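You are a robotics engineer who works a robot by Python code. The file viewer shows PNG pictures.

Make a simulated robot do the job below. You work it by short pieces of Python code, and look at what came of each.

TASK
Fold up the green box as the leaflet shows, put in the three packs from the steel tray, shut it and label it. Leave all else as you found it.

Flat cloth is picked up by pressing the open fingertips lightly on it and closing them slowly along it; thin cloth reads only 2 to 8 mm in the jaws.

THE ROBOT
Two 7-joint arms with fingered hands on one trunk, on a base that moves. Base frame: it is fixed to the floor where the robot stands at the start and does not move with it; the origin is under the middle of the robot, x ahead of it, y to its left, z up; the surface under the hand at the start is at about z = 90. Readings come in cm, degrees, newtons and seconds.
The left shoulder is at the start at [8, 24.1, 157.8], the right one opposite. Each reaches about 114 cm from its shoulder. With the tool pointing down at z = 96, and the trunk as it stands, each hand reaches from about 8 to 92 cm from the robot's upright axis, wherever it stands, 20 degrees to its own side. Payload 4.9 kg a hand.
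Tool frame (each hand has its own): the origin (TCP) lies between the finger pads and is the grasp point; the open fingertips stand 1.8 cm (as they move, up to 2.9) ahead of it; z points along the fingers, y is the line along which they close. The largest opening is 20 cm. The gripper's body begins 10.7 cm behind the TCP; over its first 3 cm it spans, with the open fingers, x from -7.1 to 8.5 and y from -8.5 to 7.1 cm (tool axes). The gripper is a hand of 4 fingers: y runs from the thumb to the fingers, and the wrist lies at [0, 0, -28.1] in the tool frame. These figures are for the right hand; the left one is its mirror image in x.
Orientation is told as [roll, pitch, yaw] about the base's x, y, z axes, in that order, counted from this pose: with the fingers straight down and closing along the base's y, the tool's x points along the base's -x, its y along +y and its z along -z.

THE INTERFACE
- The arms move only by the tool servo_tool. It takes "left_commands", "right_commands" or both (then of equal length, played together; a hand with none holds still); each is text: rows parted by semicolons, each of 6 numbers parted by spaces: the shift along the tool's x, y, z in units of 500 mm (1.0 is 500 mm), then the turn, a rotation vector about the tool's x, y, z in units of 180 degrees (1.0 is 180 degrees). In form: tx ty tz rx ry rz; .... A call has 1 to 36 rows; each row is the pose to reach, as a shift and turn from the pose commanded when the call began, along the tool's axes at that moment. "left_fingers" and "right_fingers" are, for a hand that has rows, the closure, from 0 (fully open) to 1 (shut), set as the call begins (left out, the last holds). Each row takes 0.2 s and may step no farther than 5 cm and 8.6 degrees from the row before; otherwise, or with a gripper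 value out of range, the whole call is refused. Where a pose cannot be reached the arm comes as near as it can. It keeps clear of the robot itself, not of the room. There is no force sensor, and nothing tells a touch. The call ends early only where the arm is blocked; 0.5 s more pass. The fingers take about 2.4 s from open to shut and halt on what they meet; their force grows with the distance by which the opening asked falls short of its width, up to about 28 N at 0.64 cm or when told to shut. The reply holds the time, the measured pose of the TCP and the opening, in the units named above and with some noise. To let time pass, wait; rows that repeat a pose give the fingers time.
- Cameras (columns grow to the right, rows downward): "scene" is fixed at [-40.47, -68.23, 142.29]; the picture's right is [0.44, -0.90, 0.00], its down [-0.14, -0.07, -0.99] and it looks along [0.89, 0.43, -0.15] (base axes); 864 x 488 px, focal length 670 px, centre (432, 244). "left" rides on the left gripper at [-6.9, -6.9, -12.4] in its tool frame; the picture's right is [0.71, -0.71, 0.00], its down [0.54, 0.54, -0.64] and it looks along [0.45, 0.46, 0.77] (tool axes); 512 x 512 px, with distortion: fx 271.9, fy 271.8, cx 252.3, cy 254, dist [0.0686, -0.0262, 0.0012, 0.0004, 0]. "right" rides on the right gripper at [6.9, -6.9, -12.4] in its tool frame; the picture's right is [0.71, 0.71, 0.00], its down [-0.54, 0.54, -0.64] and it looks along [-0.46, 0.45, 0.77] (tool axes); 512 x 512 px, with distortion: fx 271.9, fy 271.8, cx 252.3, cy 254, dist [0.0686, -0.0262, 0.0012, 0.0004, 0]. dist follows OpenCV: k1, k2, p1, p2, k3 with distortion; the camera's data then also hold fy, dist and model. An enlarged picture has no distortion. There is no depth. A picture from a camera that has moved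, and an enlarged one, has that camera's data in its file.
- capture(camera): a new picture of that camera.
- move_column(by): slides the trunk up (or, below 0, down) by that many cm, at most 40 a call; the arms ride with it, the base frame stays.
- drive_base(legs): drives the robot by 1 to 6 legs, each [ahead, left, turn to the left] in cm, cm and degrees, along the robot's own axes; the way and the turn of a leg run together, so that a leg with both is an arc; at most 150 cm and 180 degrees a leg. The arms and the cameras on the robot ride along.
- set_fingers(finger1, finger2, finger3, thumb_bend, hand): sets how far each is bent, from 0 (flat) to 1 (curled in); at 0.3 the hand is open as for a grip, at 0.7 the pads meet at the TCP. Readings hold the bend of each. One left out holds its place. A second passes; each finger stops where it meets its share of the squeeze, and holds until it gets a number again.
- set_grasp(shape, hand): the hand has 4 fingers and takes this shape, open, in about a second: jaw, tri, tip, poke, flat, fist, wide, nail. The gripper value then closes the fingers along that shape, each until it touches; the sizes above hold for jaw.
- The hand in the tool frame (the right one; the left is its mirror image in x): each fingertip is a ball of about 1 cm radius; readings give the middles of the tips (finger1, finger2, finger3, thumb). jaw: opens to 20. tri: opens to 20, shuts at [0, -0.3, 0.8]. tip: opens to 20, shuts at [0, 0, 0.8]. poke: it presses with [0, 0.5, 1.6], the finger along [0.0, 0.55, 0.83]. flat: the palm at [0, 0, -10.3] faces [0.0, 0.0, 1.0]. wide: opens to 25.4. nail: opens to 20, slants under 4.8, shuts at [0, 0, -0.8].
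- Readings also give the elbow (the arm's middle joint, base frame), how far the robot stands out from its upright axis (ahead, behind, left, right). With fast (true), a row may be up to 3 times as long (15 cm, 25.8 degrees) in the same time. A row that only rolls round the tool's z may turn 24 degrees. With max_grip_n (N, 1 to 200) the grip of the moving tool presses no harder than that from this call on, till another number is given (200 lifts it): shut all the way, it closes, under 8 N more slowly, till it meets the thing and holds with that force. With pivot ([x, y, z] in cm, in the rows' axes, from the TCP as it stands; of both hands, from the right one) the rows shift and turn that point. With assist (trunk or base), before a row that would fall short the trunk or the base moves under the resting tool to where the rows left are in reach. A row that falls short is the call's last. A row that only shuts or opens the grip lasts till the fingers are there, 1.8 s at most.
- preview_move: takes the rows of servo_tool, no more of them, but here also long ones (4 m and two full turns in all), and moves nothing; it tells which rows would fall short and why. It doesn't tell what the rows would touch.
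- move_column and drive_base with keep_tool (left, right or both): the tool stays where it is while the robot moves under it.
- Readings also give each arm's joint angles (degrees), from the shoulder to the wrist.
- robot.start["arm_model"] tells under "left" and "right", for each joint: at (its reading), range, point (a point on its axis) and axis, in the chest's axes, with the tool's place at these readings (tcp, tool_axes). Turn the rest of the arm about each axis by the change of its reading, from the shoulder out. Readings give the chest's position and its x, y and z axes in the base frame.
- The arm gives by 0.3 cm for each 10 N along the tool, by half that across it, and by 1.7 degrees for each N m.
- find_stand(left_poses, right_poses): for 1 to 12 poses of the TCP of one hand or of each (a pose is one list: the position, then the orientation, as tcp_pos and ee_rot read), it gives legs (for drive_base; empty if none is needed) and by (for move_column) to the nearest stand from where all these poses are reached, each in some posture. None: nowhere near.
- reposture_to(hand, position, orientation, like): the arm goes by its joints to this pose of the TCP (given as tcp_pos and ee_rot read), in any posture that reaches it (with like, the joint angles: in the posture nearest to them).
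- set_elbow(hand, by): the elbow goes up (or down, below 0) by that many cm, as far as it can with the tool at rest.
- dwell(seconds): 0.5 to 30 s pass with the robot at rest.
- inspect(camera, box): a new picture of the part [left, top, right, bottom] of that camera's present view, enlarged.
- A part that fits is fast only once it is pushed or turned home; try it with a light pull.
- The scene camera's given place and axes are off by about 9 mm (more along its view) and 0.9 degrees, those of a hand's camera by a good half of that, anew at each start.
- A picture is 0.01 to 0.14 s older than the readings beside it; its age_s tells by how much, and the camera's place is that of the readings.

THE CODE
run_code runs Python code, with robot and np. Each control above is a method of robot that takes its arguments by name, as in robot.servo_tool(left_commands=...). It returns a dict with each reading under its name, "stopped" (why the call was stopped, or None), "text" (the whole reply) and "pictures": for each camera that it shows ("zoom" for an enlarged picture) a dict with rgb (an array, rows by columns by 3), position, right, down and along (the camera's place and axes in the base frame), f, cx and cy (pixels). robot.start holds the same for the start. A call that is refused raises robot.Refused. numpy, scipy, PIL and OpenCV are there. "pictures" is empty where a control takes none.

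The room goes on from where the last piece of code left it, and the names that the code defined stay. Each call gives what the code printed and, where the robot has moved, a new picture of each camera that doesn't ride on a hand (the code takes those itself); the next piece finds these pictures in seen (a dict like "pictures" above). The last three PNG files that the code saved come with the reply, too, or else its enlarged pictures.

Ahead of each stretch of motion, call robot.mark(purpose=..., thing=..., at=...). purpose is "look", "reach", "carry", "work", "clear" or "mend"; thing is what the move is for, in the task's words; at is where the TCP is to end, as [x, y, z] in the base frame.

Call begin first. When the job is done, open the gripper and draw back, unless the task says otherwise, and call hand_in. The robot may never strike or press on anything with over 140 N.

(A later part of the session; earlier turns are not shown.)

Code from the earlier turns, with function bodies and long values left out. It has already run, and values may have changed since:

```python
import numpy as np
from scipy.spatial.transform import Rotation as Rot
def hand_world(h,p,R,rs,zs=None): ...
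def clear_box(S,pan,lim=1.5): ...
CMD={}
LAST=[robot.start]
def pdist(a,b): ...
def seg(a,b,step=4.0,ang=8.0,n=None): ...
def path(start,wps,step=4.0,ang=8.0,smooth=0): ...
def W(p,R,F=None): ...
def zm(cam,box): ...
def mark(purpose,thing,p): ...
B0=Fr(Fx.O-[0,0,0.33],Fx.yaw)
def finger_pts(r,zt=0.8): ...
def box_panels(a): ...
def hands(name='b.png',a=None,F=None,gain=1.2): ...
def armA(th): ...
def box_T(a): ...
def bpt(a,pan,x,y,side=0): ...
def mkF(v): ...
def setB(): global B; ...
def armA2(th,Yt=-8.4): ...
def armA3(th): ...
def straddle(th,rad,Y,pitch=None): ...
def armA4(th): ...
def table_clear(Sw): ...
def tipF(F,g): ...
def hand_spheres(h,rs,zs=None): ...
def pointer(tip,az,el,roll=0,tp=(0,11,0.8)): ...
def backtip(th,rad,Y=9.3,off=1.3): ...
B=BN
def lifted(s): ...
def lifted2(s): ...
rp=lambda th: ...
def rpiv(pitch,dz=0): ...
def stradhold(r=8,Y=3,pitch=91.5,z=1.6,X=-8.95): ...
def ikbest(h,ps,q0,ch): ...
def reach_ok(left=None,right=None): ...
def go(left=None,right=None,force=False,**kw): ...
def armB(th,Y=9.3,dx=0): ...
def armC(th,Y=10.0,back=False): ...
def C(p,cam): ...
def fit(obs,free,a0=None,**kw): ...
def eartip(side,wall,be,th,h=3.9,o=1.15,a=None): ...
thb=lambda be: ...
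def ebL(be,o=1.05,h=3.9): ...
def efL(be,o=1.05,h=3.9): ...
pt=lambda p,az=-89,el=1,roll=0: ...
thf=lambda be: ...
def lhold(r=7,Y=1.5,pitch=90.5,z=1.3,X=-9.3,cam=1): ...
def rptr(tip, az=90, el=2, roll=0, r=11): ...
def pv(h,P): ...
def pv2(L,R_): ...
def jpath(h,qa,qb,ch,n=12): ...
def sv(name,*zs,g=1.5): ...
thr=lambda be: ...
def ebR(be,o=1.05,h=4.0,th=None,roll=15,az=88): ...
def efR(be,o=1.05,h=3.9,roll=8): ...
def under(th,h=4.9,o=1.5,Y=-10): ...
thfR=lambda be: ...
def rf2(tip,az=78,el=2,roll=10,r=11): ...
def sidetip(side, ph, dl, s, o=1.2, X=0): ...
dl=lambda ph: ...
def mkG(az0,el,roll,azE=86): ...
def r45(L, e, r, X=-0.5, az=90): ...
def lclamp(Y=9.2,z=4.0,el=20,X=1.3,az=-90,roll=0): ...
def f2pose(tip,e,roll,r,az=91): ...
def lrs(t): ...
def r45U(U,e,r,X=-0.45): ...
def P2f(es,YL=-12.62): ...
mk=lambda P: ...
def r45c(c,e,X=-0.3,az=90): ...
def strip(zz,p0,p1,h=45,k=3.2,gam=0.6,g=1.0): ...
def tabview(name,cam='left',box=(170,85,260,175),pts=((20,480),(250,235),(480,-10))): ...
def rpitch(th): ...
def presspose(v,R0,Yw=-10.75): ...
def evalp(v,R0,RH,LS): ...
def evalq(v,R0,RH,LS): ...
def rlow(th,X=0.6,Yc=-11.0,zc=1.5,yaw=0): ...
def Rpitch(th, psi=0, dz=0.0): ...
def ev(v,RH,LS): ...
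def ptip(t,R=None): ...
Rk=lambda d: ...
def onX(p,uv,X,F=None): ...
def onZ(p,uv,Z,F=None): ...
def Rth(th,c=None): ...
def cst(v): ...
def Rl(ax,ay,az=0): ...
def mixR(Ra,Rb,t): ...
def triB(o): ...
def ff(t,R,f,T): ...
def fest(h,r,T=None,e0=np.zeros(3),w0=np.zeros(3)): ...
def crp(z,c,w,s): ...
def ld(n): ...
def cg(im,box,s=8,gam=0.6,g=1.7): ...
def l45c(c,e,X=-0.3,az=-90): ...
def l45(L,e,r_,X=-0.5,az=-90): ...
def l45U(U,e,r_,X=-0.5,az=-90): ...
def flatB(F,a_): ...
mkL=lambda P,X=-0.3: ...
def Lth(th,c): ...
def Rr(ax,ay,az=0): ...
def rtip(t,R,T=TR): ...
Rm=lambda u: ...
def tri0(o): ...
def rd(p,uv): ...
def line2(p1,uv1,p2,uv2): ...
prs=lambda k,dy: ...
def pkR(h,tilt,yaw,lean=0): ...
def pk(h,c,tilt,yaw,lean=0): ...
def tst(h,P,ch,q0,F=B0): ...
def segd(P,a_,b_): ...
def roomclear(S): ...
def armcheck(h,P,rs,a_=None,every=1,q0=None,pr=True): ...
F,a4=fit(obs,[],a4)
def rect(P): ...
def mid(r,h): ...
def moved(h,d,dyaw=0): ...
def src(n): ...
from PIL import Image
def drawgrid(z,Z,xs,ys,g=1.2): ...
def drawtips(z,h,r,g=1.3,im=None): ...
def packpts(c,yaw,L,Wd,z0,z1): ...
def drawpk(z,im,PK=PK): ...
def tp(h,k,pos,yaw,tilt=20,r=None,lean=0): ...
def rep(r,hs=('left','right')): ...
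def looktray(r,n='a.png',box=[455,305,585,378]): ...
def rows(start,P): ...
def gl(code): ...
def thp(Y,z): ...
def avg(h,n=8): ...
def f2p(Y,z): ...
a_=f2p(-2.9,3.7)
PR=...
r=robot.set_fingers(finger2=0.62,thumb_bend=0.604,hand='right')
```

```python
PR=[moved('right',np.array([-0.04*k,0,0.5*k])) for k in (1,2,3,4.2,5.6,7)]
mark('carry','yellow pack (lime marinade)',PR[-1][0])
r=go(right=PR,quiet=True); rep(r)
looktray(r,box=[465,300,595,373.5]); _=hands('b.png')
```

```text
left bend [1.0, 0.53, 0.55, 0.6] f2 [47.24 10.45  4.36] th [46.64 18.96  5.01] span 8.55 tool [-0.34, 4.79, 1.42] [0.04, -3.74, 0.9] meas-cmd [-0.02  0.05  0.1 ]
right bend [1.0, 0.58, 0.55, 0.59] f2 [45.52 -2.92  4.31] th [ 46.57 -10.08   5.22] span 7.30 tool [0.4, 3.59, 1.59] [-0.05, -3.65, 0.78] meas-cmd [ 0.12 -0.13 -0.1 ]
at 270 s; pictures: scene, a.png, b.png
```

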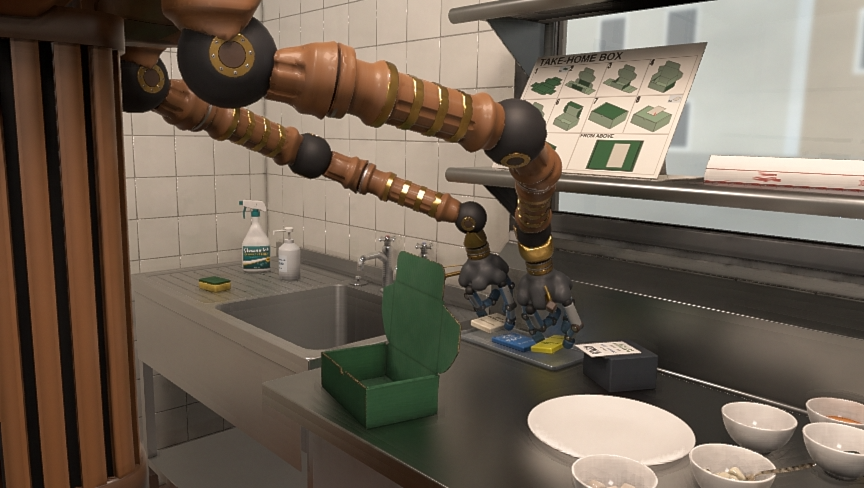

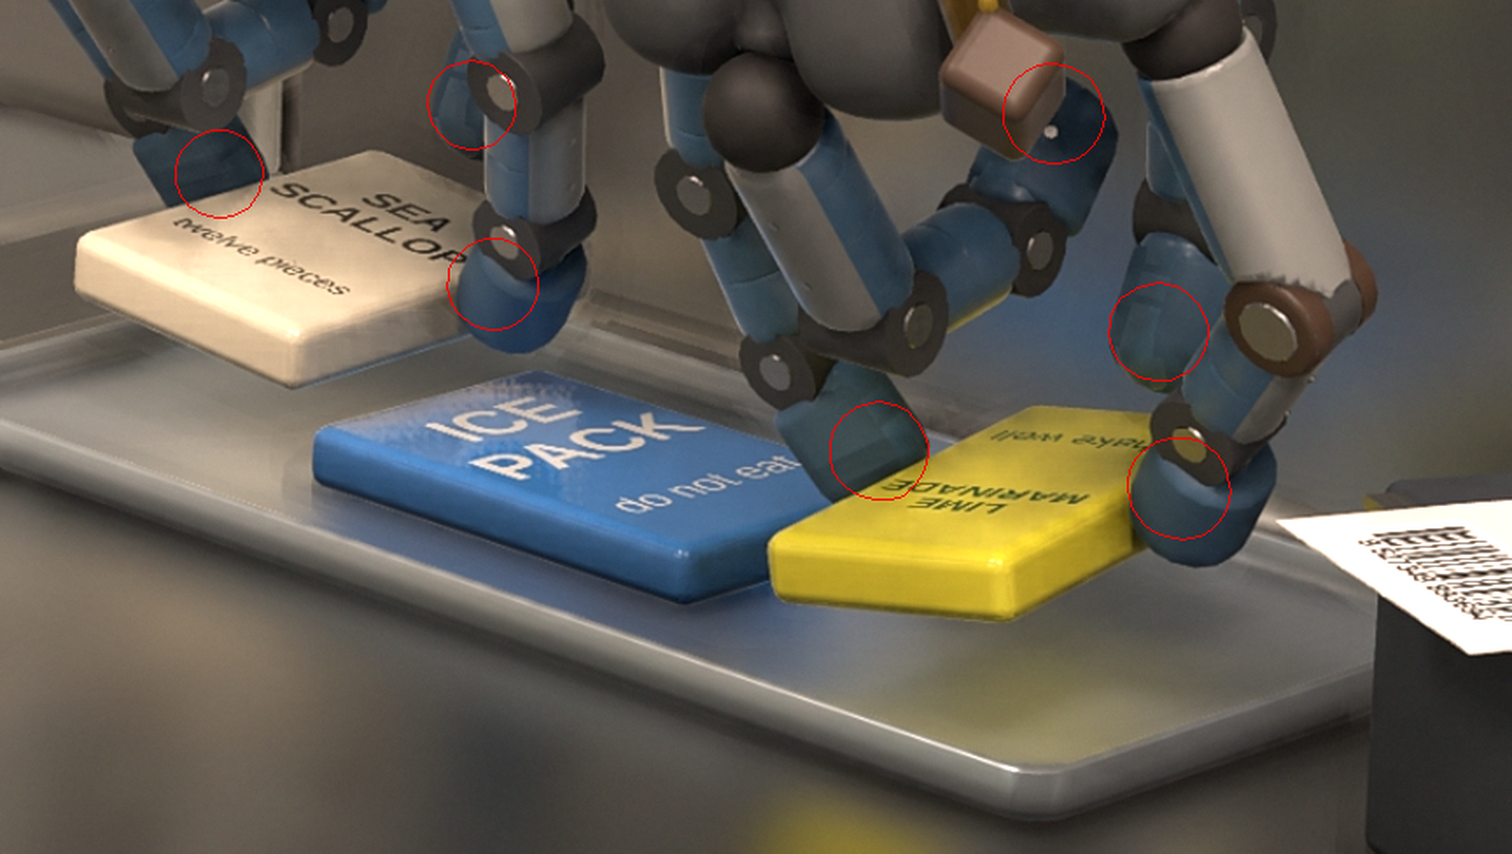

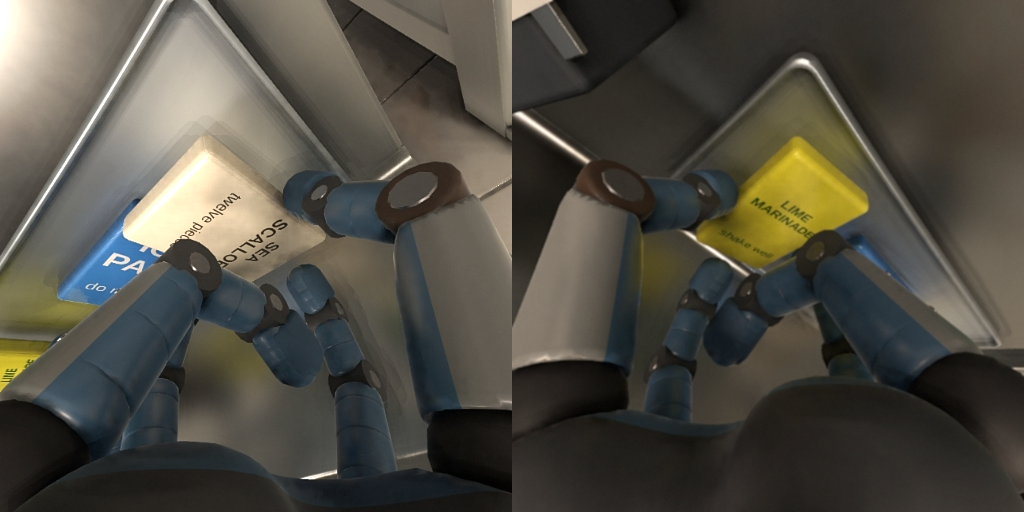

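```python
r=LAST[0]
def BB(x,y,z): return B0.b(B.w(np.array([x,y,z],float)))
def hold(h,c,tilt,yaw,lean,r=None):
    r=r or LAST[0]; R=pkR(h,tilt,yaw,lean); f=np.array(r[h+'_fingertips']); m=(f[1]+f[3])/2
    return W(np.array(c,float)-R@m,R,B0)
rsL=['curl',4.8,4.7,3.8]; rsR=['curl',3.6,4.7,3.65]
for x in (0.3,0.9):
  for tilt in (20,15):
    P=hold('left',BB(x,0,1.8),tilt,-7.5,-4); S=hand_world('left',*P,rsL); print(x,tilt,clear_box(np.c_[B.b(S[:,:3]),S[:,3]],box_panels(a4)))
wl=[hold('left',[38,15.2,6.5],20,3,-1),hold('left',[28,15.5,13],20,0,-2),hold('left',BB(16,18,22),20,-3,-3),hold('left',BB(8,18.5,24.5),20,-5,-4),hold('left',BB(-1,16,21.5),20,-7.5,-4),hold('left',BB(-1.5,7,15),20,-7.5,-4),hold('left',BB(-0.2,1,11.5),20,-7.5,-4),hold('left',BB(0.6,0,7),20,-7.5,-4),hold('left',BB(0.7,0,2.2),20,-7.5,-4)]
PL=path(CMD['left'],wl,step=3.0,smooth=2)
print(len(PL)); q=armcheck('left',PL,rsL,a4,every=2)
print(pv('left',PL))
```

```text
0.3 20 {'base': 0.4, 'front': 0.4, 'back': 1.0, 'lid': 0.6, 'efL': 1.3, 'oL': 1.3, 'sL': 0.8, 'iL': 0.6}
0.3 15 {'base': 0.4, 'front': 1.2, 'back': 0.3, 'lid': -0.1, 'efL': 1.4, 'oL': 1.3, 'sL': 0.7, 'iL': 0.6}
0.9 20 {'base': 0.4, 'front': 0.7, 'back': 0.4, 'lid': 0.0, 'efL': 1.4, 'oL': 1.3, 'sL': 0.8, 'iL': 0.6}
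0.9 15 {'base': 0.4, 'back': -0.2, 'lid': -0.7, 'oL': 1.3, 'sL': 0.7, 'iL': 0.6}
31
l 0 [44. 15.  6.] [  21.   72. -102.   62.   62.  -59.  -34.] 0.0 el [ 4. 39. 47.] {'shelf': 1.7} {}
l 2 [40. 16.  7.] [  27.   73. -105.   75.   58.  -61.  -28.] 0.0 el [ 3. 43. 47.] {'shelf': 3.0} {}
l 4 [35. 16.  9.] [  33.   74. -106.   87.   56.  -64.  -23.] 0.0 el [ 1. 47. 48.] {} {}
l 6 [30. 16. 13.] [  38.   76. -107.   99.   55.  -67.  -19.] 0.0 el [-0. 51. 50.] {} {}
l 8 [26. 15. 16.] [  41.   78. -106.  109.   55.  -70.  -16.] 0.0 el [-1. 53. 51.] {} {}
l 10 [21. 14. 20.] [  43.   80. -105.  117.   55.  -74.  -12.] 0.0 el [-2. 54. 53.] {} {}
l 12 [17. 13. 23.] [  44.   82. -103.  125.   56.  -77.   -9.] 0.0 el [-2. 55. 55.] {} {}
l 14 [12. 14. 25.] [  48.   83. -103.  133.   56.  -79.   -6.] 0.0 el [-4. 57. 55.] {} {'tuck': 1.4}
l 16 [ 7. 14. 25.] [  49.   83. -105.  140.   54.  -81.   -2.] 0.0 el [-5. 58. 55.] {} {}
l 18 [ 3. 13. 23.] [  49.   81. -109.  145.   49.  -84.    2.] 0.0 el [-5. 58. 53.] {} {}
l 20 [-0. 11. 21.] [  45.   78. -113.  146.   44.  -86.    6.] 0.0 el [-3. 55. 50.] {} {}
l 22 [-1.  7. 18.] [  38.   73. -115.  142.   40.  -89.   10.] 0.0 el [-1. 50. 47.] {} {}
l 24 [-1.  2. 15.] [  31.   69. -115.  137.   37.  -90.   12.] 0.0 el [ 1. 45. 44.] {} {}
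l 26 [-1. -1. 12.] [  26.   66. -115.  132.   35.  -89.   13.] 0.0 el [ 1. 42. 42.] {} {}
l 28 [-0. -3.  8.] [  25.   64. -118.  126.   32.  -86.   12.] 0.0 el [ 1. 40. 40.] {} {'lid': 1.0}
l 30 [-0. -3.  3.] [  24.   62. -121.  121.   29.  -82.   12.] 0.0 el [-0. 40. 38.] {} {'base': 0.8, 'front': 0.9, 'back': 0.7, 'lid': 0.3, 'oL': 1.3, 'sL': 0.7, 'iL': 0.6}
every row is in reach
at 270 s; pictures: scene
```

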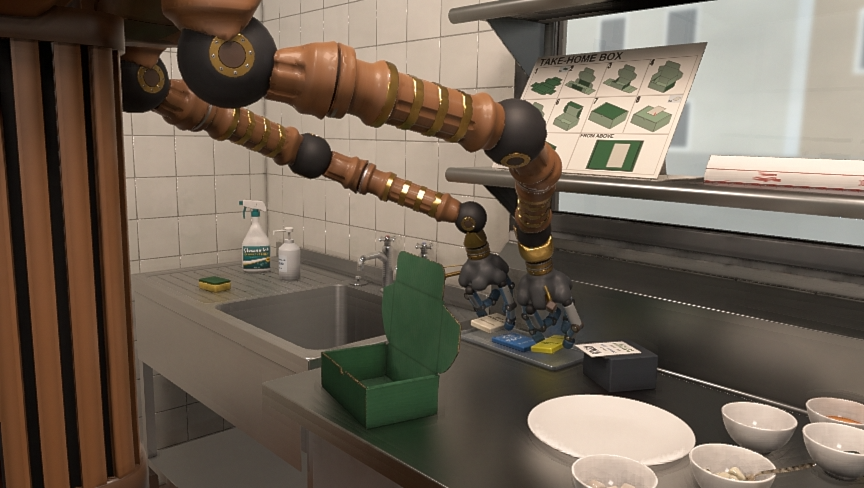

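```python
from scipy.spatial.transform import Slerp
from scipy.interpolate import CubicSpline
def spl(start,wps,n,ramp=(3,4),wang=0.35,endslow=1.0):
    P=[start]+list(wps); p=np.array([a[0] for a in P]); Rs=Rot.from_matrix(np.array([a[1] for a in P]))
    d=np.array([max(np.linalg.norm(p[i+1]-p[i]),wang*np.degrees((Rs[i+1]*Rs[i].inv()).magnitude()),1e-3) for i in range(len(P)-1)])
    s=np.r_[0,np.cumsum(d)]
    cs=CubicSpline(s,p,bc_type='natural') if len(P)>2 else (lambda u: p[0]+(p[1]-p[0])*u/s[-1])
    sl=Slerp(s,Rs)
    v=np.ones(n)
    for i in range(ramp[0]): v[i]=min(v[i],(i+1)/(ramp[0]+1))
    for i in range(ramp[1]): v[n-1-i]=min(v[n-1-i],(i+1)/(ramp[1]+1))
    u=np.minimum(np.cumsum(v)/v.sum()*s[-1],s[-1])
    return [(np.array(cs(x)),sl(x).as_matrix()) for x in u]
def steps(start,P):
    Q=[start]+list(P); d=np.array([pdist(a,b) for a,b in zip(Q[:-1],Q[1:])]); return d.max(0).round(1)
def packS(h,P,L,Wd,r=None,dz=-0.75):
    r=r or LAST[0]; f=np.array(r[h+'_fingertips']); m=P[0]+P[1]@((f[1]+f[3])/2)
    y=P[1][:,1].copy(); y[2]=0; y/=np.linalg.norm(y); x=np.cross(y,[0,0,1.])
    return np.array([np.r_[m+a*x+b*y+[0,0,dz],0.9] for a in np.linspace(-L/2+.7,L/2-.7,6) for b in np.linspace(-Wd/2+.7,Wd/2-.7,5)])
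def carrycheck(h,P,rs,L=None,Wd=None,a=None,thr=1.5):
    pan=box_panels(a or a4)
    for i,p_ in enumerate(P):
        S=hand_world(h,*p_,rs); c1=clear_box(np.c_[B.b(S[:,:3]),S[:,3]],pan); c3=roomclear(np.c_[B0.b(S[:,:3]),S[:,3]]); c2={}
        if L: S=packS(h,p_,L,Wd); c2=clear_box(np.c_[B.b(S[:,:3]),S[:,3]],pan); c2.update(roomclear(np.c_[B0.b(S[:,:3]),S[:,3]]))
        if c1 or c2 or any(v<2.5 for v in c3.values()): print(h[0],i,B.b(p_[0]).round(1),c1,c3,'pack',c2)
wl=[hold('left',[38,14.8,6.3],20,3,-1),hold('left',[28,14.5,12.5],20,0,-2),hold('left',BB(16,18.5,21.5),20,-3,-3),hold('left',BB(8,19,24),20,-5,-4),hold('left',BB(0.5,16.5,21.5),20,-7.5,-4),hold('left',BB(-1,7,14.5),20,-7.5,-4),hold('left',BB(-0.4,0.9,10.5),20,-7.5,-4),hold('left',BB(0,0,6.5),20,-7.5,-4),hold('left',BB(0.35,0,2.6),20,-7.5,-4)]
PL=spl(CMD['left'],wl,32)
wr=[hold('right',[36,-7.5,5.5],20,5,2),hold('right',[24,-16,8],20,0,5),hold('right',BB(14,-26,10.5),20,-4,7),hold('right',BB(6,-28,11.5),20,-6,7),hold('right',BB(-0.5,-25,11.5),20,-7.5,7)]
PR=spl(CMD['right'],wr,32)
print(steps(CMD['left'],PL),steps(CMD['right'],PR))
carrycheck('left',PL,rsL,10,7); carrycheck('right',PR,rsR,10,5.7)
q=armcheck('right',PR,rsR,a4,every=5)
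print(pv2(PL,PR))
```

```text
[3.  0.8] [2.2 0.7]
l 28 [-0.2  0.6  7. ] {'lid': 1.3} {} pack {}
l 29 [-0.   0.6  5.3] {'lid': 0.9, 'sL': 1.1, 'iL': 1.1} {} pack {}
l 30 [0.1 0.6 4.2] {'front': 1.4, 'back': 1.4, 'lid': 0.7, 'oL': 1.3, 'sL': 0.7, 'iL': 0.7} {} pack {'base': 1.2}
l 31 [0.1 0.6 3.7] {'base': 1.2, 'front': 1.0, 'back': 1.1, 'lid': 0.6, 'oL': 1.3, 'sL': 0.6, 'iL': 0.6} {} pack {'base': 0.6}
r 0 [45. -6.  6.] [  17.   81. -120.   60.   80.  -45.  -41.] 0.0 el [  7. -30.  53.] {'shelf': 2.1, 'disp': 2.5} {}
r 5 [36. -7.  7.] [  25.   86. -124.   83.   68.  -45.  -21.] 0.0 el [  6. -37.  56.] {} {}
r 10 [ 27. -13.   8.] [  37.   89. -126.  103.   56.  -46.   -7.] 0.0 el [  2. -45.  59.] {} {}
r 15 [ 20. -21.  10.] [  51.   92. -127.  116.   49.  -46.   -5.] 0.0 el [ -5. -54.  60.] {} {}
r 20 [ 13. -29.  11.] [  66.   93. -129.  125.   45.  -45.   -8.] 0.0 el [-15. -61.  61.] {} {}
r 25 [  3. -32.  13.] [  82.   91. -131.  137.   37.  -50.  -10.] 0.0 el [-26. -65.  60.] {} {}
r 30 [ -4. -29.  13.] [  91.   81. -134.  147.   28.  -64.  -12.] 0.0 el [-33. -65.  52.] {} {}
r 31 [ -5. -28.  13.] [  92.   80. -134.  147.   28.  -65.  -12.] 0.1 el [-34. -65.  51.] {} {}
every row is in reach
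at 270 s; pictures: scene
```

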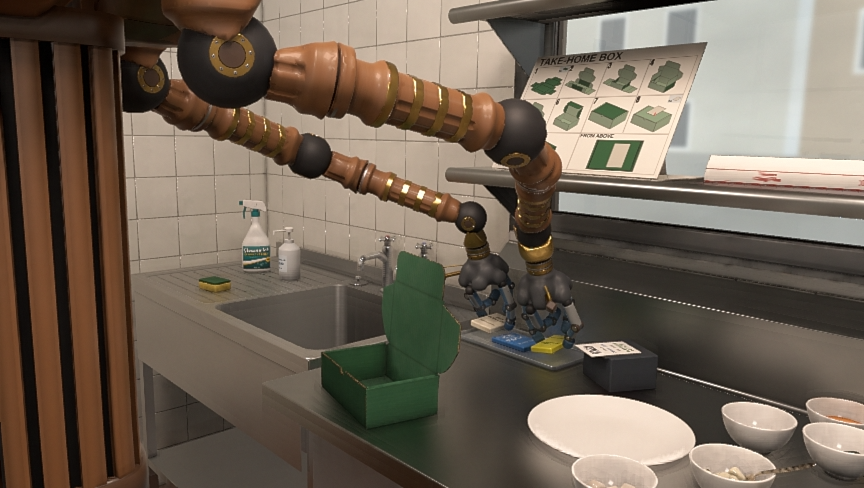

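```python
wl=[hold('left',[38,14.8,6.3],20,3,-1),hold('left',[28,14.5,12.5],20,0,-2),hold('left',BB(16,18.5,21.5),20,-3,-3),hold('left',BB(8,19,24),20,-5,-4),hold('left',BB(0.5,16.5,21.5),20,-7.5,-4),hold('left',BB(-1,6.5,14.5),20,-7.5,-4),hold('left',BB(-0.4,0.1,10.5),20,-7.5,-4),hold('left',BB(0,-0.8,6.5),20,-7.5,-4),hold('left',BB(0.3,-0.8,2.0),20,-7.5,-4)]
PL=spl(CMD['left'],wl,34,ramp=(3,5))
wr=[hold('right',[36,-7.5,5.5],20,5,2),hold('right',[24,-16,8],20,0,5),hold('right',BB(14,-26,10),20,-4,7),hold('right',BB(6,-28,11),20,-6,7)]
PR=spl(CMD['right'],wr,34)
print(steps(CMD['left'],PL),steps(CMD['right'],PR)); carrycheck('left',PL,rsL,10,7); carrycheck('right',PR,rsR,10,5.7)
mark('carry','cream pack into the green box, yellow pack beside it',PL[-1][0])
r=go(left=PL,right=PR,quiet=True); rep(r)
ps=hands('b.png',a4); z=zm('scene',[270,230,530,440]); sv('a.png',z)
```

```text
[2.9 0.8] [1.9 0.6]
l 29 [-0.2 -0.2  7.5] {'lid': 1.4} {} pack {}
l 30 [-0.1 -0.2  5.7] {'lid': 1.1} {} pack {}
l 31 [-0.  -0.2  4.4] {'front': 1.5, 'lid': 0.8, 'sL': 1.5, 'iL': 1.5} {} pack {'base': 1.3}
l 32 [ 0.  -0.2  3.5] {'base': 1.1, 'front': 0.8, 'back': 1.2, 'lid': 0.7, 'sL': 1.4, 'iL': 1.4, 'sR': 1.2, 'iR': 1.2} {} pack {'base': 0.5}
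l 33 [ 0.1 -0.2  3.1] {'base': 0.6, 'front': 0.6, 'back': 1.1, 'lid': 0.6, 'sL': 1.5, 'iL': 1.4, 'sR': 1.1, 'iR': 1.1} {} pack {'base': 0.0}
left bend [1.0, 0.53, 0.55, 0.6] f2 [-1.21 -8.68  1.98] th [ 0.29 -0.26  2.05] span 8.55 tool [-0.34, 4.79, 1.42] [0.04, -3.74, 0.9] meas-cmd [ 0.07 -0.18  0.01]
right bend [1.0, 0.58, 0.55, 0.59] f2 [  1.83 -28.49  10.95] th [  1.51 -35.79  11.01] span 7.30 tool [0.4, 3.59, 1.59] [-0.05, -3.65, 0.78] meas-cmd [ 0.09 -0.14 -0.02]
at 278 s; pictures: scene, b.png, a.png
```

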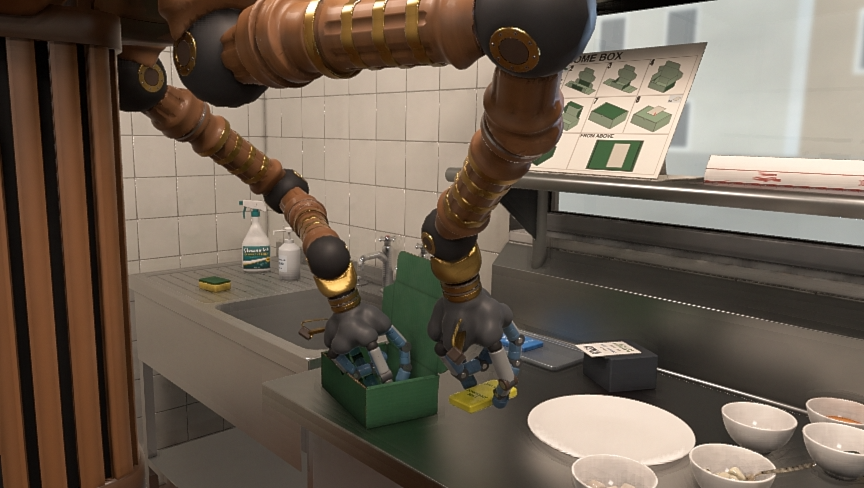

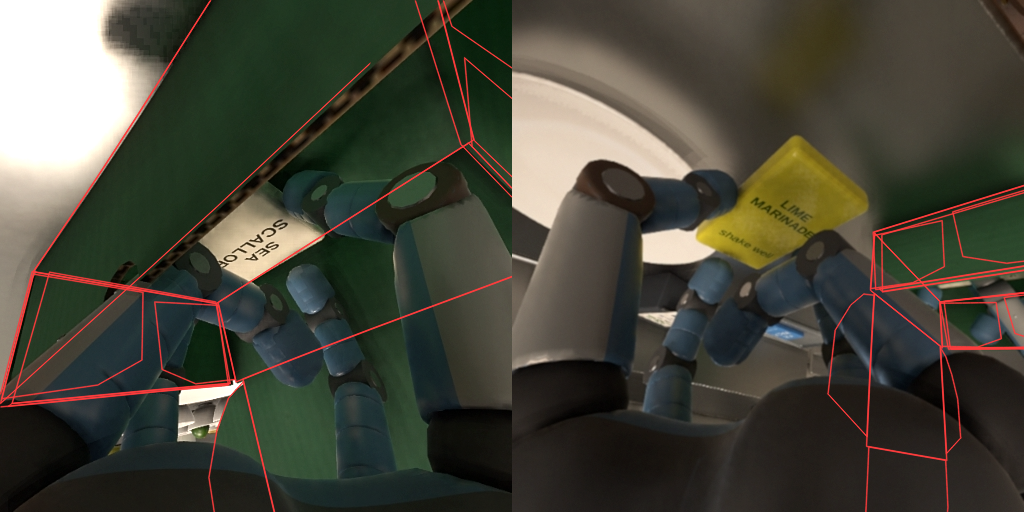

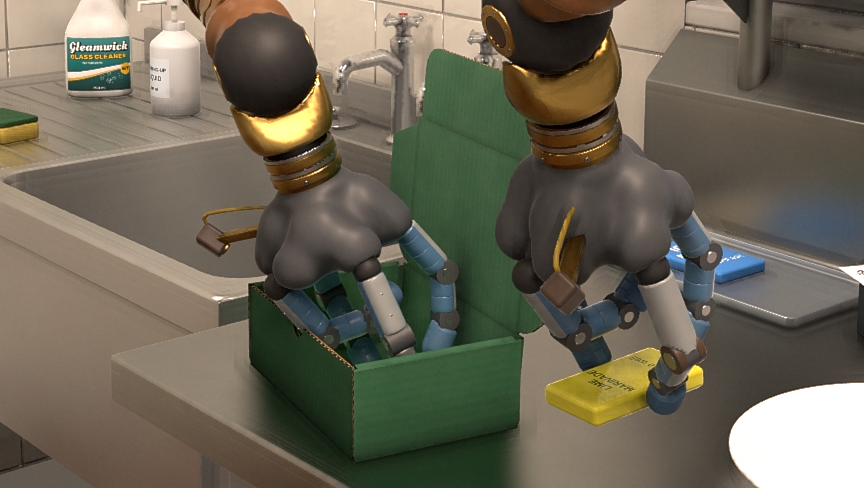

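```python
for rr_ in (5.6,7): 
    S=hand_world('left',*CMD['left'],['curl',rr_,4.7,rr_-0.8]); print(rr_,clear_box(np.c_[B.b(S[:,:3]),S[:,3]],box_panels(a4)))
mark('clear','cream pack in the green box',CMD['left'][0])
r=robot.set_fingers(finger2=0.52,thumb_bend=0.55,hand='left'); LAST[0]=r; rep(r)
PK={'blue':((46.7,5.9),3,7.2,10.8,0.45,1.5)}
zs=zm('scene',[480,320,590,382]); Image.fromarray(drawpk(zs,np.clip(zs['rgb']*1.4,0,255).astype(np.uint8),PK)).resize((1296,732),Image.LANCZOS).save('a.png'); _=hands('b.png',gain=1.5)
```

```text
5.6 {'base': 0.6, 'front': 0.6, 'back': 1.1, 'lid': 0.6, 'oL': 1.4, 'sL': 0.8, 'iL': 0.8, 'oR': 1.4, 'sR': 0.8, 'iR': 0.8}
7 {'base': 0.5, 'front': 0.6, 'back': 1.1, 'lid': 0.6, 'efL': 1.0, 'oL': 0.7, 'sL': 0.0, 'iL': 0.0, 'efR': 1.2, 'oR': 1.0, 'sR': 0.4, 'iR': 0.4}
left bend [1.0, 0.52, 0.55, 0.55] f2 [-1.13 -9.2   2.42] th [0.38 0.92 1.94] span 10.24 tool [0.03, 5.41, 0.94] [0.03, -4.83, 0.76] meas-cmd [ 0.05 -0.09 -0.16]
right bend [1.0, 0.58, 0.55, 0.59] f2 [  1.84 -28.48  10.95] th [  1.52 -35.77  11.01] span 7.30 tool [0.4, 3.59, 1.59] [-0.05, -3.65, 0.78] meas-cmd [ 0.1  -0.12 -0.02]
at 279 s; pictures: scene, a.png, b.png
```

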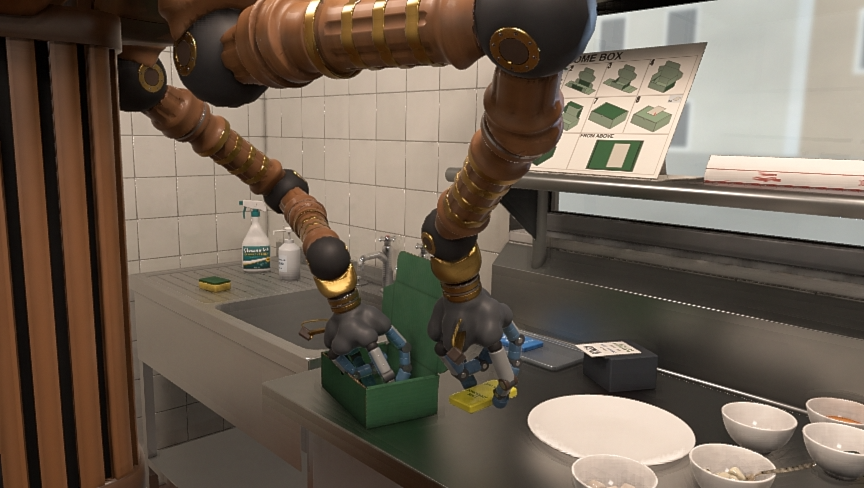

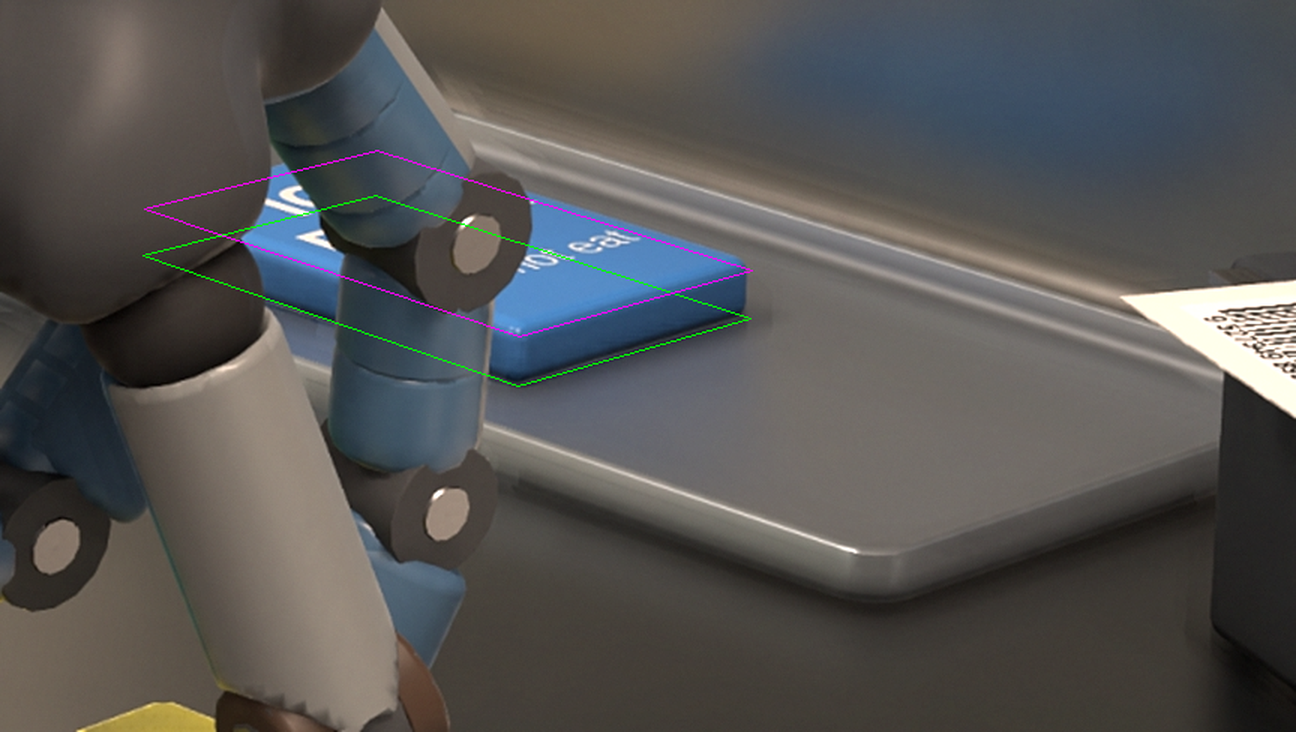

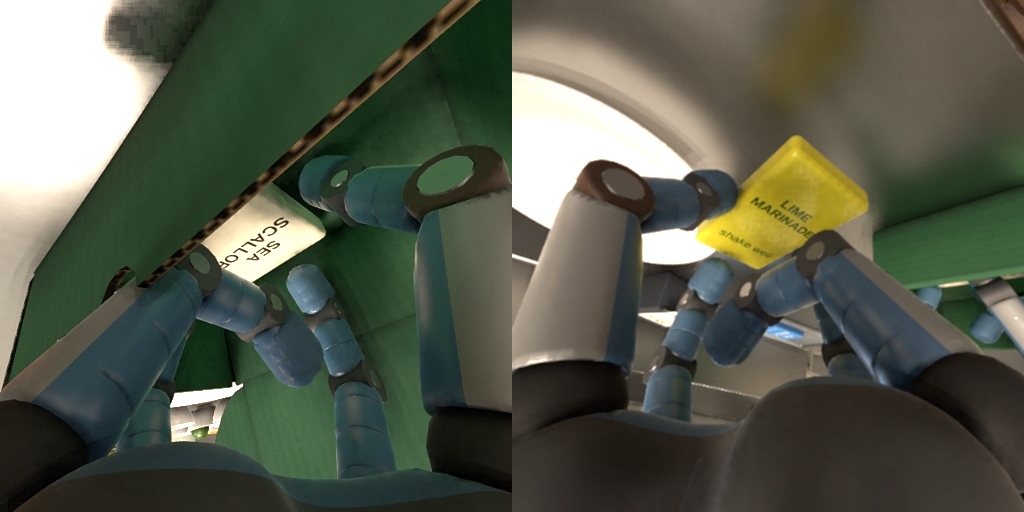

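```python
r=LAST[0]; rsL=['curl',5.5,4.7,4.8]
def pkB(h,x,y,z,tilt=20,yaw=-7.5,lean=0): return W(*pk(h,BB(x,y,z),tilt,yaw,lean),B0)
wl=[pkB('left',0,-0.2,6.5,lean=-3),pkB('left',-0.5,0.6,10.5,lean=-2),pkB('left',-1,7,14.5,lean=-2),pkB('left',0.5,16.5,20.5,lean=-2),pkB('left',8,19,23,yaw=-5),pkB('left',17,18,20,yaw=-3),W(*pk('left',[28,11,11.5],20,0),B0),W(*pk('left',[38,7.5,6],20,2),B0),W(*pk('left',[45.8,6.0,4.3],20,3),B0)]
PL=spl(CMD['left'],wl,28,ramp=(2,2))
wr=[hold('right',BB(1.5,-26,11.5),20,-7,7),hold('right',BB(-0.2,-19,12),20,-7.5,7),hold('right',BB(-0.6,-9,12),20,-7.5,7),hold('right',BB(-0.4,-1.4,10.3),20,-7.5,7),hold('right',BB(0,-0.3,6.8),20,-7.5,7),hold('right',BB(0.3,-0.3,3.35),20,-7.5,7)]
PR=spl(CMD['right'],wr,28,ramp=(5,5))
print(steps(CMD['left'],PL),steps(CMD['right'],PR)); carrycheck('left',PL,rsL); carrycheck('right',PR,rsR,10,5.7)
print([round(float(np.linalg.norm(a[0]-b[0]))) for a,b in zip(PL,PR)])
q=armcheck('left',PL+[W(*pk('left',[46.8,6.0,1.6],20,3),B0)],rsL,a4,every=3); q=armcheck('right',PR,rsR,a4,every=4)
print(pv2(PL,PR))
```

```text
[3.3 1.3] [1.8 0.3]
l 0 [-0.  -0.2  4.1] {'front': 1.2, 'back': 1.4, 'lid': 0.8, 'oL': 1.5, 'sL': 0.8, 'iL': 0.8, 'sR': 1.3, 'iR': 1.3} {} pack {}
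l 1 [-0.2 -0.2  6.1] {'lid': 1.1} {} pack {}
l 13 [11.2 18.8 23.3] {'tuck': -0.2} {} pack {}
l 14 [14.1 18.4 22.3] {'tuck': 1.4} {} pack {}
r 23 [-0.2 -0.4  7.2] {'lid': 1.2} {} pack {}
r 24 [-0.1 -0.4  6.1] {'lid': 1.0, 'sR': 1.4, 'iR': 1.4} {} pack {}
r 25 [-0.  -0.4  5.3] {'lid': 0.9, 'sR': 1.0, 'iR': 1.0} {} pack {}
r 26 [ 0.  -0.4  4.8] {'lid': 0.8, 'oR': 1.4, 'sR': 0.8, 'iR': 0.8} {} pack {}
r 27 [ 0.1 -0.4  4.5] {'back': 1.5, 'lid': 0.8, 'oR': 1.4, 'sR': 0.7, 'iR': 0.7} {} pack {'base': 1.4}
[30, 29, 28, 29, 30, 32, 34, 35, 36, 36, 37, 37, 36, 35, 34, 33, 33, 33, 33, 34, 35, 36, 38, 40, 42, 45, 46, 47]
l 0 [-1. -4.  4.] [  23.   62. -121.  121.   29.  -82.   13.] 0.0 el [-0. 39. 39.] {} {'front': 1.2, 'back': 1.4, 'lid': 0.8, 'oL': 1.5, 'sL': 0.8, 'iL': 0.8, 'sR': 1.3, 'iR': 1.3}
l 3 [-1. -2. 12.] [  23.   66. -115.  130.   36.  -91.   14.] 0.0 el [ 1. 39. 42.] {} {}
l 6 [-1.  6. 16.] [  35.   72. -116.  140.   39.  -90.   11.] 0.0 el [-1. 48. 46.] {} {}
l 9 [ 2. 13. 21.] [  47.   80. -112.  144.   46.  -85.    4.] 0.0 el [-4. 56. 52.] {} {}
l 12 [10. 14. 24.] [  46.   83. -105.  135.   54.  -83.   -2.] 0.0 el [-4. 56. 56.] {} {}
l 15 [18. 12. 21.] [  40.   81. -105.  121.   55.  -79.   -8.] 0.0 el [-1. 52. 54.] {} {}
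l 18 [25. 11. 15.] [  36.   78. -107.  107.   53.  -73.  -12.] 0.0 el [ 0. 49. 51.] {} {}
l 21 [32. 10.  9.] [  28.   74. -106.   90.   53.  -67.  -17.] 0.0 el [ 2. 44. 48.] {} {}
l 24 [40.  7.  6.] [  18.   71. -103.   68.   58.  -61.  -26.] 0.0 el [ 4. 36. 47.] {} {}
l 27 [46.  6.  5.] [  8.  70. -99.  49.  64. -57. -36.] 0.0 el [ 5. 29. 46.] {'shelf': 2.5} {}
l 28 [47.  6.  2.] [  4.  68. -98.  40.  65. -54. -41.] 0.0 el [ 5. 26. 45.] {} {}
r 0 [  1. -32.  12.] [  77.   96. -136.  138.   31.  -47.    0.] 0.0 el [-23. -64.  63.] {} {}
r 4 [ -2. -30.  13.] [  80.   92. -137.  143.   28.  -54.    0.] 0.0 el [-26. -65.  60.] {} {}
r 8 [ -4. -24.  13.] [  75.   86. -137.  147.   25.  -65.    7.] 0.4 el [-22. -64.  56.] {} {}
r 12 [ -3. -18.  13.] [  61.   84. -135.  147.   25.  -72.   18.] 0.3 el [-12. -59.  54.] {} {}
r 16 [ -3. -11.  13.] [  47.   83. -132.  145.   28.  -77.   30.] 0.0 el [ -4. -51.  53.] {} {}
r 20 [-2. -5. 12.] [  35.   81. -130.  140.   31.  -78.   36.] 0.0 el [  2. -44.  52.] {} {}
r 24 [-1. -4.  6.] [  36.   74. -132.  133.   27.  -78.   32.] 0.0 el [ -0. -43.  47.] {} {'lid': 1.0, 'sR': 1.4, 'iR': 1.4}
r 27 [-1. -4.  5.] [  37.   72. -133.  131.   25.  -77.   30.] 0.0 el [ -1. -44.  45.] {} {'back': 1.5, 'lid': 0.8, 'oR': 1.4, 'sR': 0.7, 'iR': 0.7}
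right hand would fall short: row 8, 9, 10, 11, 12, 13, 14, 15 (row 8: joint 4 at its end (1 is at the shoulder); short by 0.5 cm and 0.0 degrees; the last pose is in reach with the trunk moved by 25.0 cm; with assist the robot looks for a place from which the rows are in reach)
at 279 s; pictures: scene
```

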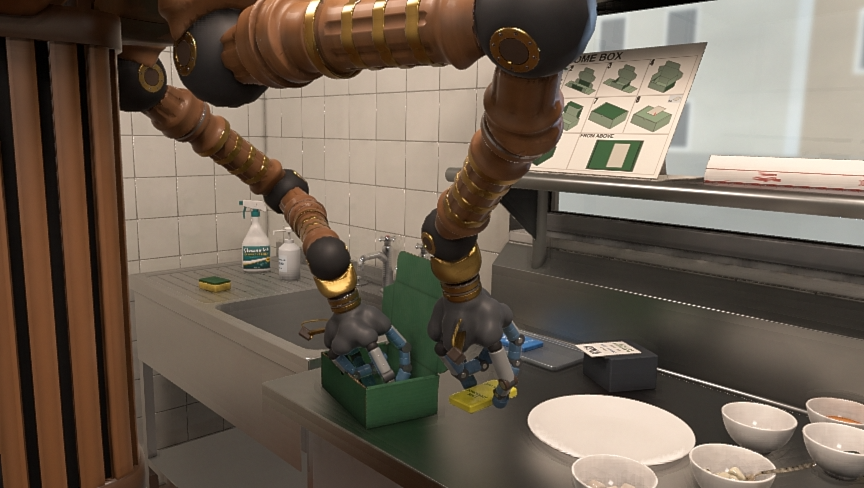

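```python
wl=[pkB('left',0,-0.3,6.5,lean=-3),pkB('left',-0.5,0.6,10.5,lean=-2),pkB('left',-1,7,14,lean=-2),pkB('left',0.8,17.5,19,lean=-2),pkB('left',8,21,21.5,yaw=-5),pkB('left',17,20,19,yaw=-3),W(*pk('left',[28,11.5,11.5],20,0),B0),W(*pk('left',[38,7.5,6],20,2),B0),W(*pk('left',[45.8,6.0,4.2],20,3),B0)]
PL=spl(CMD['left'],wl,28,ramp=(2,2))
wr=[hold('right',BB(1.8,-26,10.7),18,-7,7),hold('right',BB(0.1,-19,10.7),16,-7.5,7),hold('right',BB(-0.4,-9,10.9),17,-7.5,7),hold('right',BB(-0.4,-1.4,9.8),19,-7.5,7),hold('right',BB(0,-0.2,6.6),20,-7.5,7),hold('right',BB(0.3,-0.1,3.35),20,-7.5,7)]
PR=spl(CMD['right'],wr,28,ramp=(5,5))
print(steps(CMD['left'],PL),steps(CMD['right'],PR)); carrycheck('left',PL,rsL); carrycheck('right',PR,rsR,10,5.7)
print(pv2(PL,PR))
```

```text
[3.3 1.3] [1.8 0.6]
l 0 [-0.  -0.2  4.1] {'front': 1.2, 'back': 1.4, 'lid': 0.8, 'sL': 0.9, 'iL': 0.9, 'sR': 1.2, 'iR': 1.2} {} pack {}
l 1 [-0.2 -0.3  6.1] {'lid': 1.1} {} pack {}
l 12 [ 7.8 21.  22.3] {'dL': 1.5} {} pack {}
l 13 [10.8 21.  22. ] {'tuck': 1.3} {} pack {}
r 11 [ -0.2 -16.   11.9] {'dR': 1.3} {} pack {}
r 12 [ -0.3 -14.4  11.9] {'dR': 1.4} {} pack {'oR': 1.5, 'sR': 1.5}
r 13 [ -0.4 -12.9  11.9] {'dR': 1.5} {} pack {'oR': 1.4, 'sR': 1.4, 'iR': 1.4}
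r 14 [ -0.5 -11.4  11.9] {} {} pack {'oR': 1.4, 'sR': 1.4, 'iR': 1.4}
r 15 [-0.5 -9.7 12. ] {} {} pack {'sR': 1.5, 'iR': 1.5}
r 23 [-0.2 -0.2  7.1] {'lid': 1.3} {} pack {}
r 24 [-0.1 -0.2  6.1] {'lid': 1.0} {} pack {}
r 25 [-0.  -0.2  5.3] {'lid': 0.9, 'sR': 1.1, 'iR': 1.1} {} pack {}
r 26 [ 0.  -0.2  4.8] {'lid': 0.8, 'sR': 1.0, 'iR': 1.0} {} pack {}
r 27 [ 0.1 -0.2  4.5] {'back': 1.5, 'lid': 0.8, 'sR': 0.9, 'iR': 0.9} {} pack {'base': 1.4}
every row is in reach
at 279 s; pictures: scene
```

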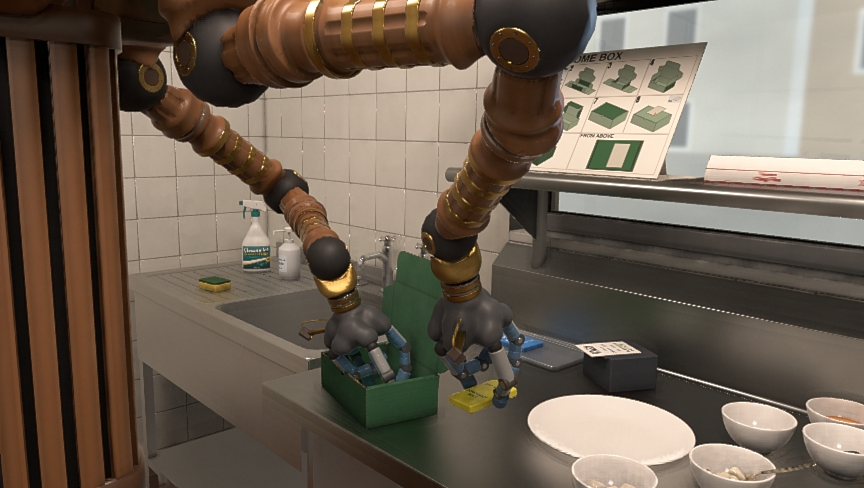

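```python
mark('carry','yellow pack into the green box (left hand goes for the ice pack)',PR[-1][0])
r=go(left=PL,right=PR,quiet=True); rep(r)
ps=hands('b.png',a4,gain=1.5); z=zm('scene',[270,230,600,440]); sv('a.png',z)
```

```text
left bend [1.0, 0.52, 0.55, 0.55] f2 [46.29  0.78  4.25] th [45.69 11.    4.42] span 10.24 tool [0.03, 5.41, 0.94] [0.03, -4.83, 0.76] meas-cmd [0.13 0.17 0.17]
right bend [1.0, 0.58, 0.55, 0.59] f2 [-0.09  0.15  3.61] th [-0.68 -7.13  3.54] span 7.30 tool [0.27, 3.54, 1.47] [-0.06, -3.72, 0.78] meas-cmd [0.01 0.19 0.15]
at 286 s; pictures: scene, b.png, a.png
```

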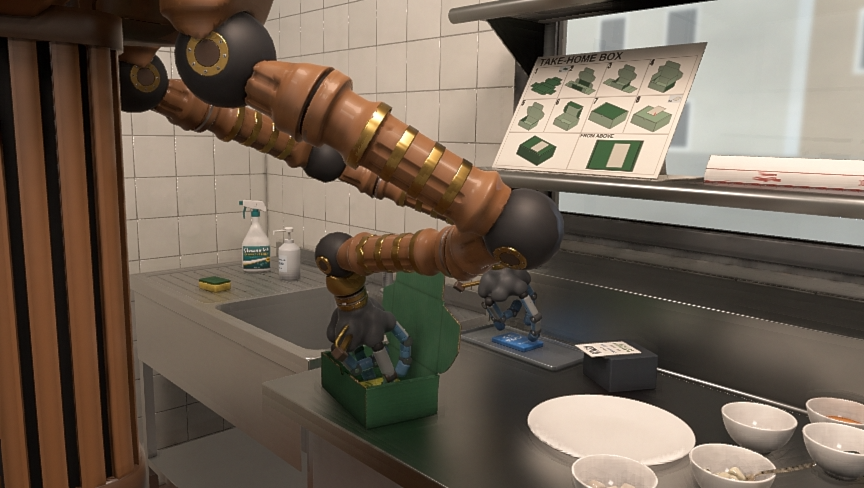

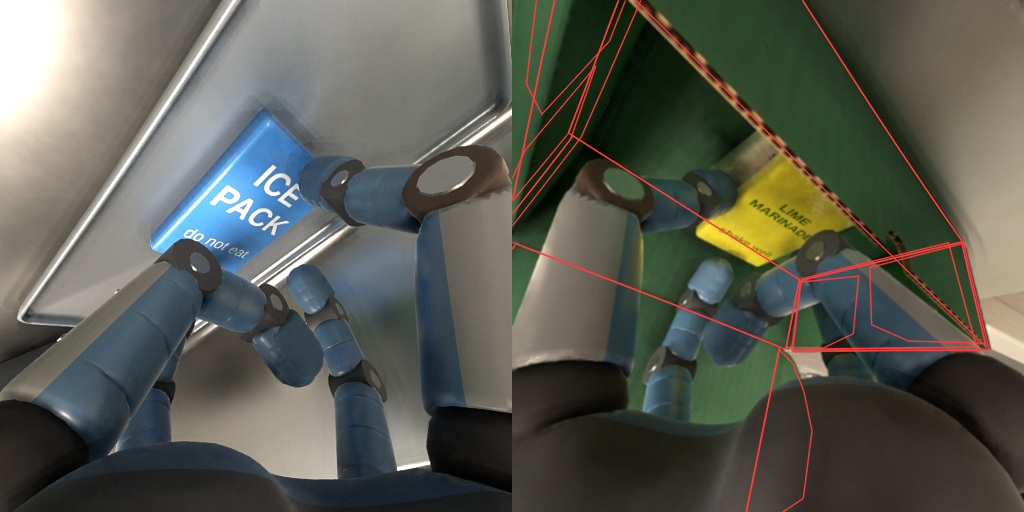

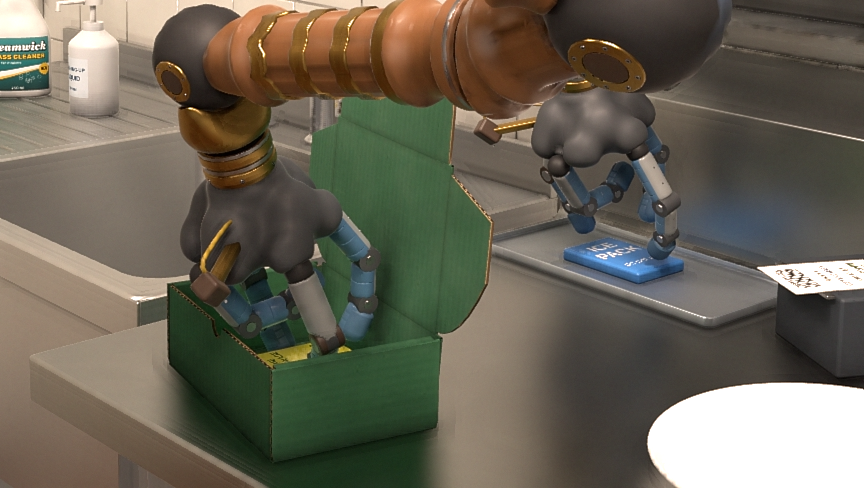

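```python
mark('clear','yellow pack in the green box',CMD['right'][0])
r=robot.set_fingers(finger2=0.56,thumb_bend=0.565,hand='right'); LAST[0]=r
mark('reach','ice pack in the steel tray',B0.w(np.array([46.5,6,2.5])))
r=robot.set_fingers(finger2=0.455,thumb_bend=0.47,hand='left'); LAST[0]=r; rep(r)
PK={'blue':((46.8,6.0),3,7.2,10.8,0.45,1.5)}
zs=zm('scene',[475,310,565,360.8]); Image.fromarray(drawpk(zs,drawtips(zs,'left',r),PK)).resize((1296,732),Image.LANCZOS).save('a.png')
zl=zm('left',[130,90,350,310]); zr=zm('right',[130,80,400,350])
Image.fromarray(np.hstack([drawpk(zl,drawtips(zl,'left',r,1.1),PK),drawtips(zr,'right',r,2)])).resize((1536,768),Image.LANCZOS).save('b.png')
```

```text
left bend [1.0, 0.45, 0.55, 0.47] f2 [46.27 -1.05  4.31] th [45.65 12.81  4.23] span 13.88 tool [-0.06, 7.2, 0.81] [0.01, -6.68, 0.92] meas-cmd [0.14 0.14 0.13]
right bend [1.0, 0.56, 0.55, 0.56] f2 [0.13 0.75 4.3 ] th [-0.69 -8.05  3.24] span 8.90 tool [-0.09, 4.4, 0.84] [-0.05, -4.5, 0.89] meas-cmd [0.05 0.03 0.04]
at 288 s; pictures: scene, a.png, b.png
```

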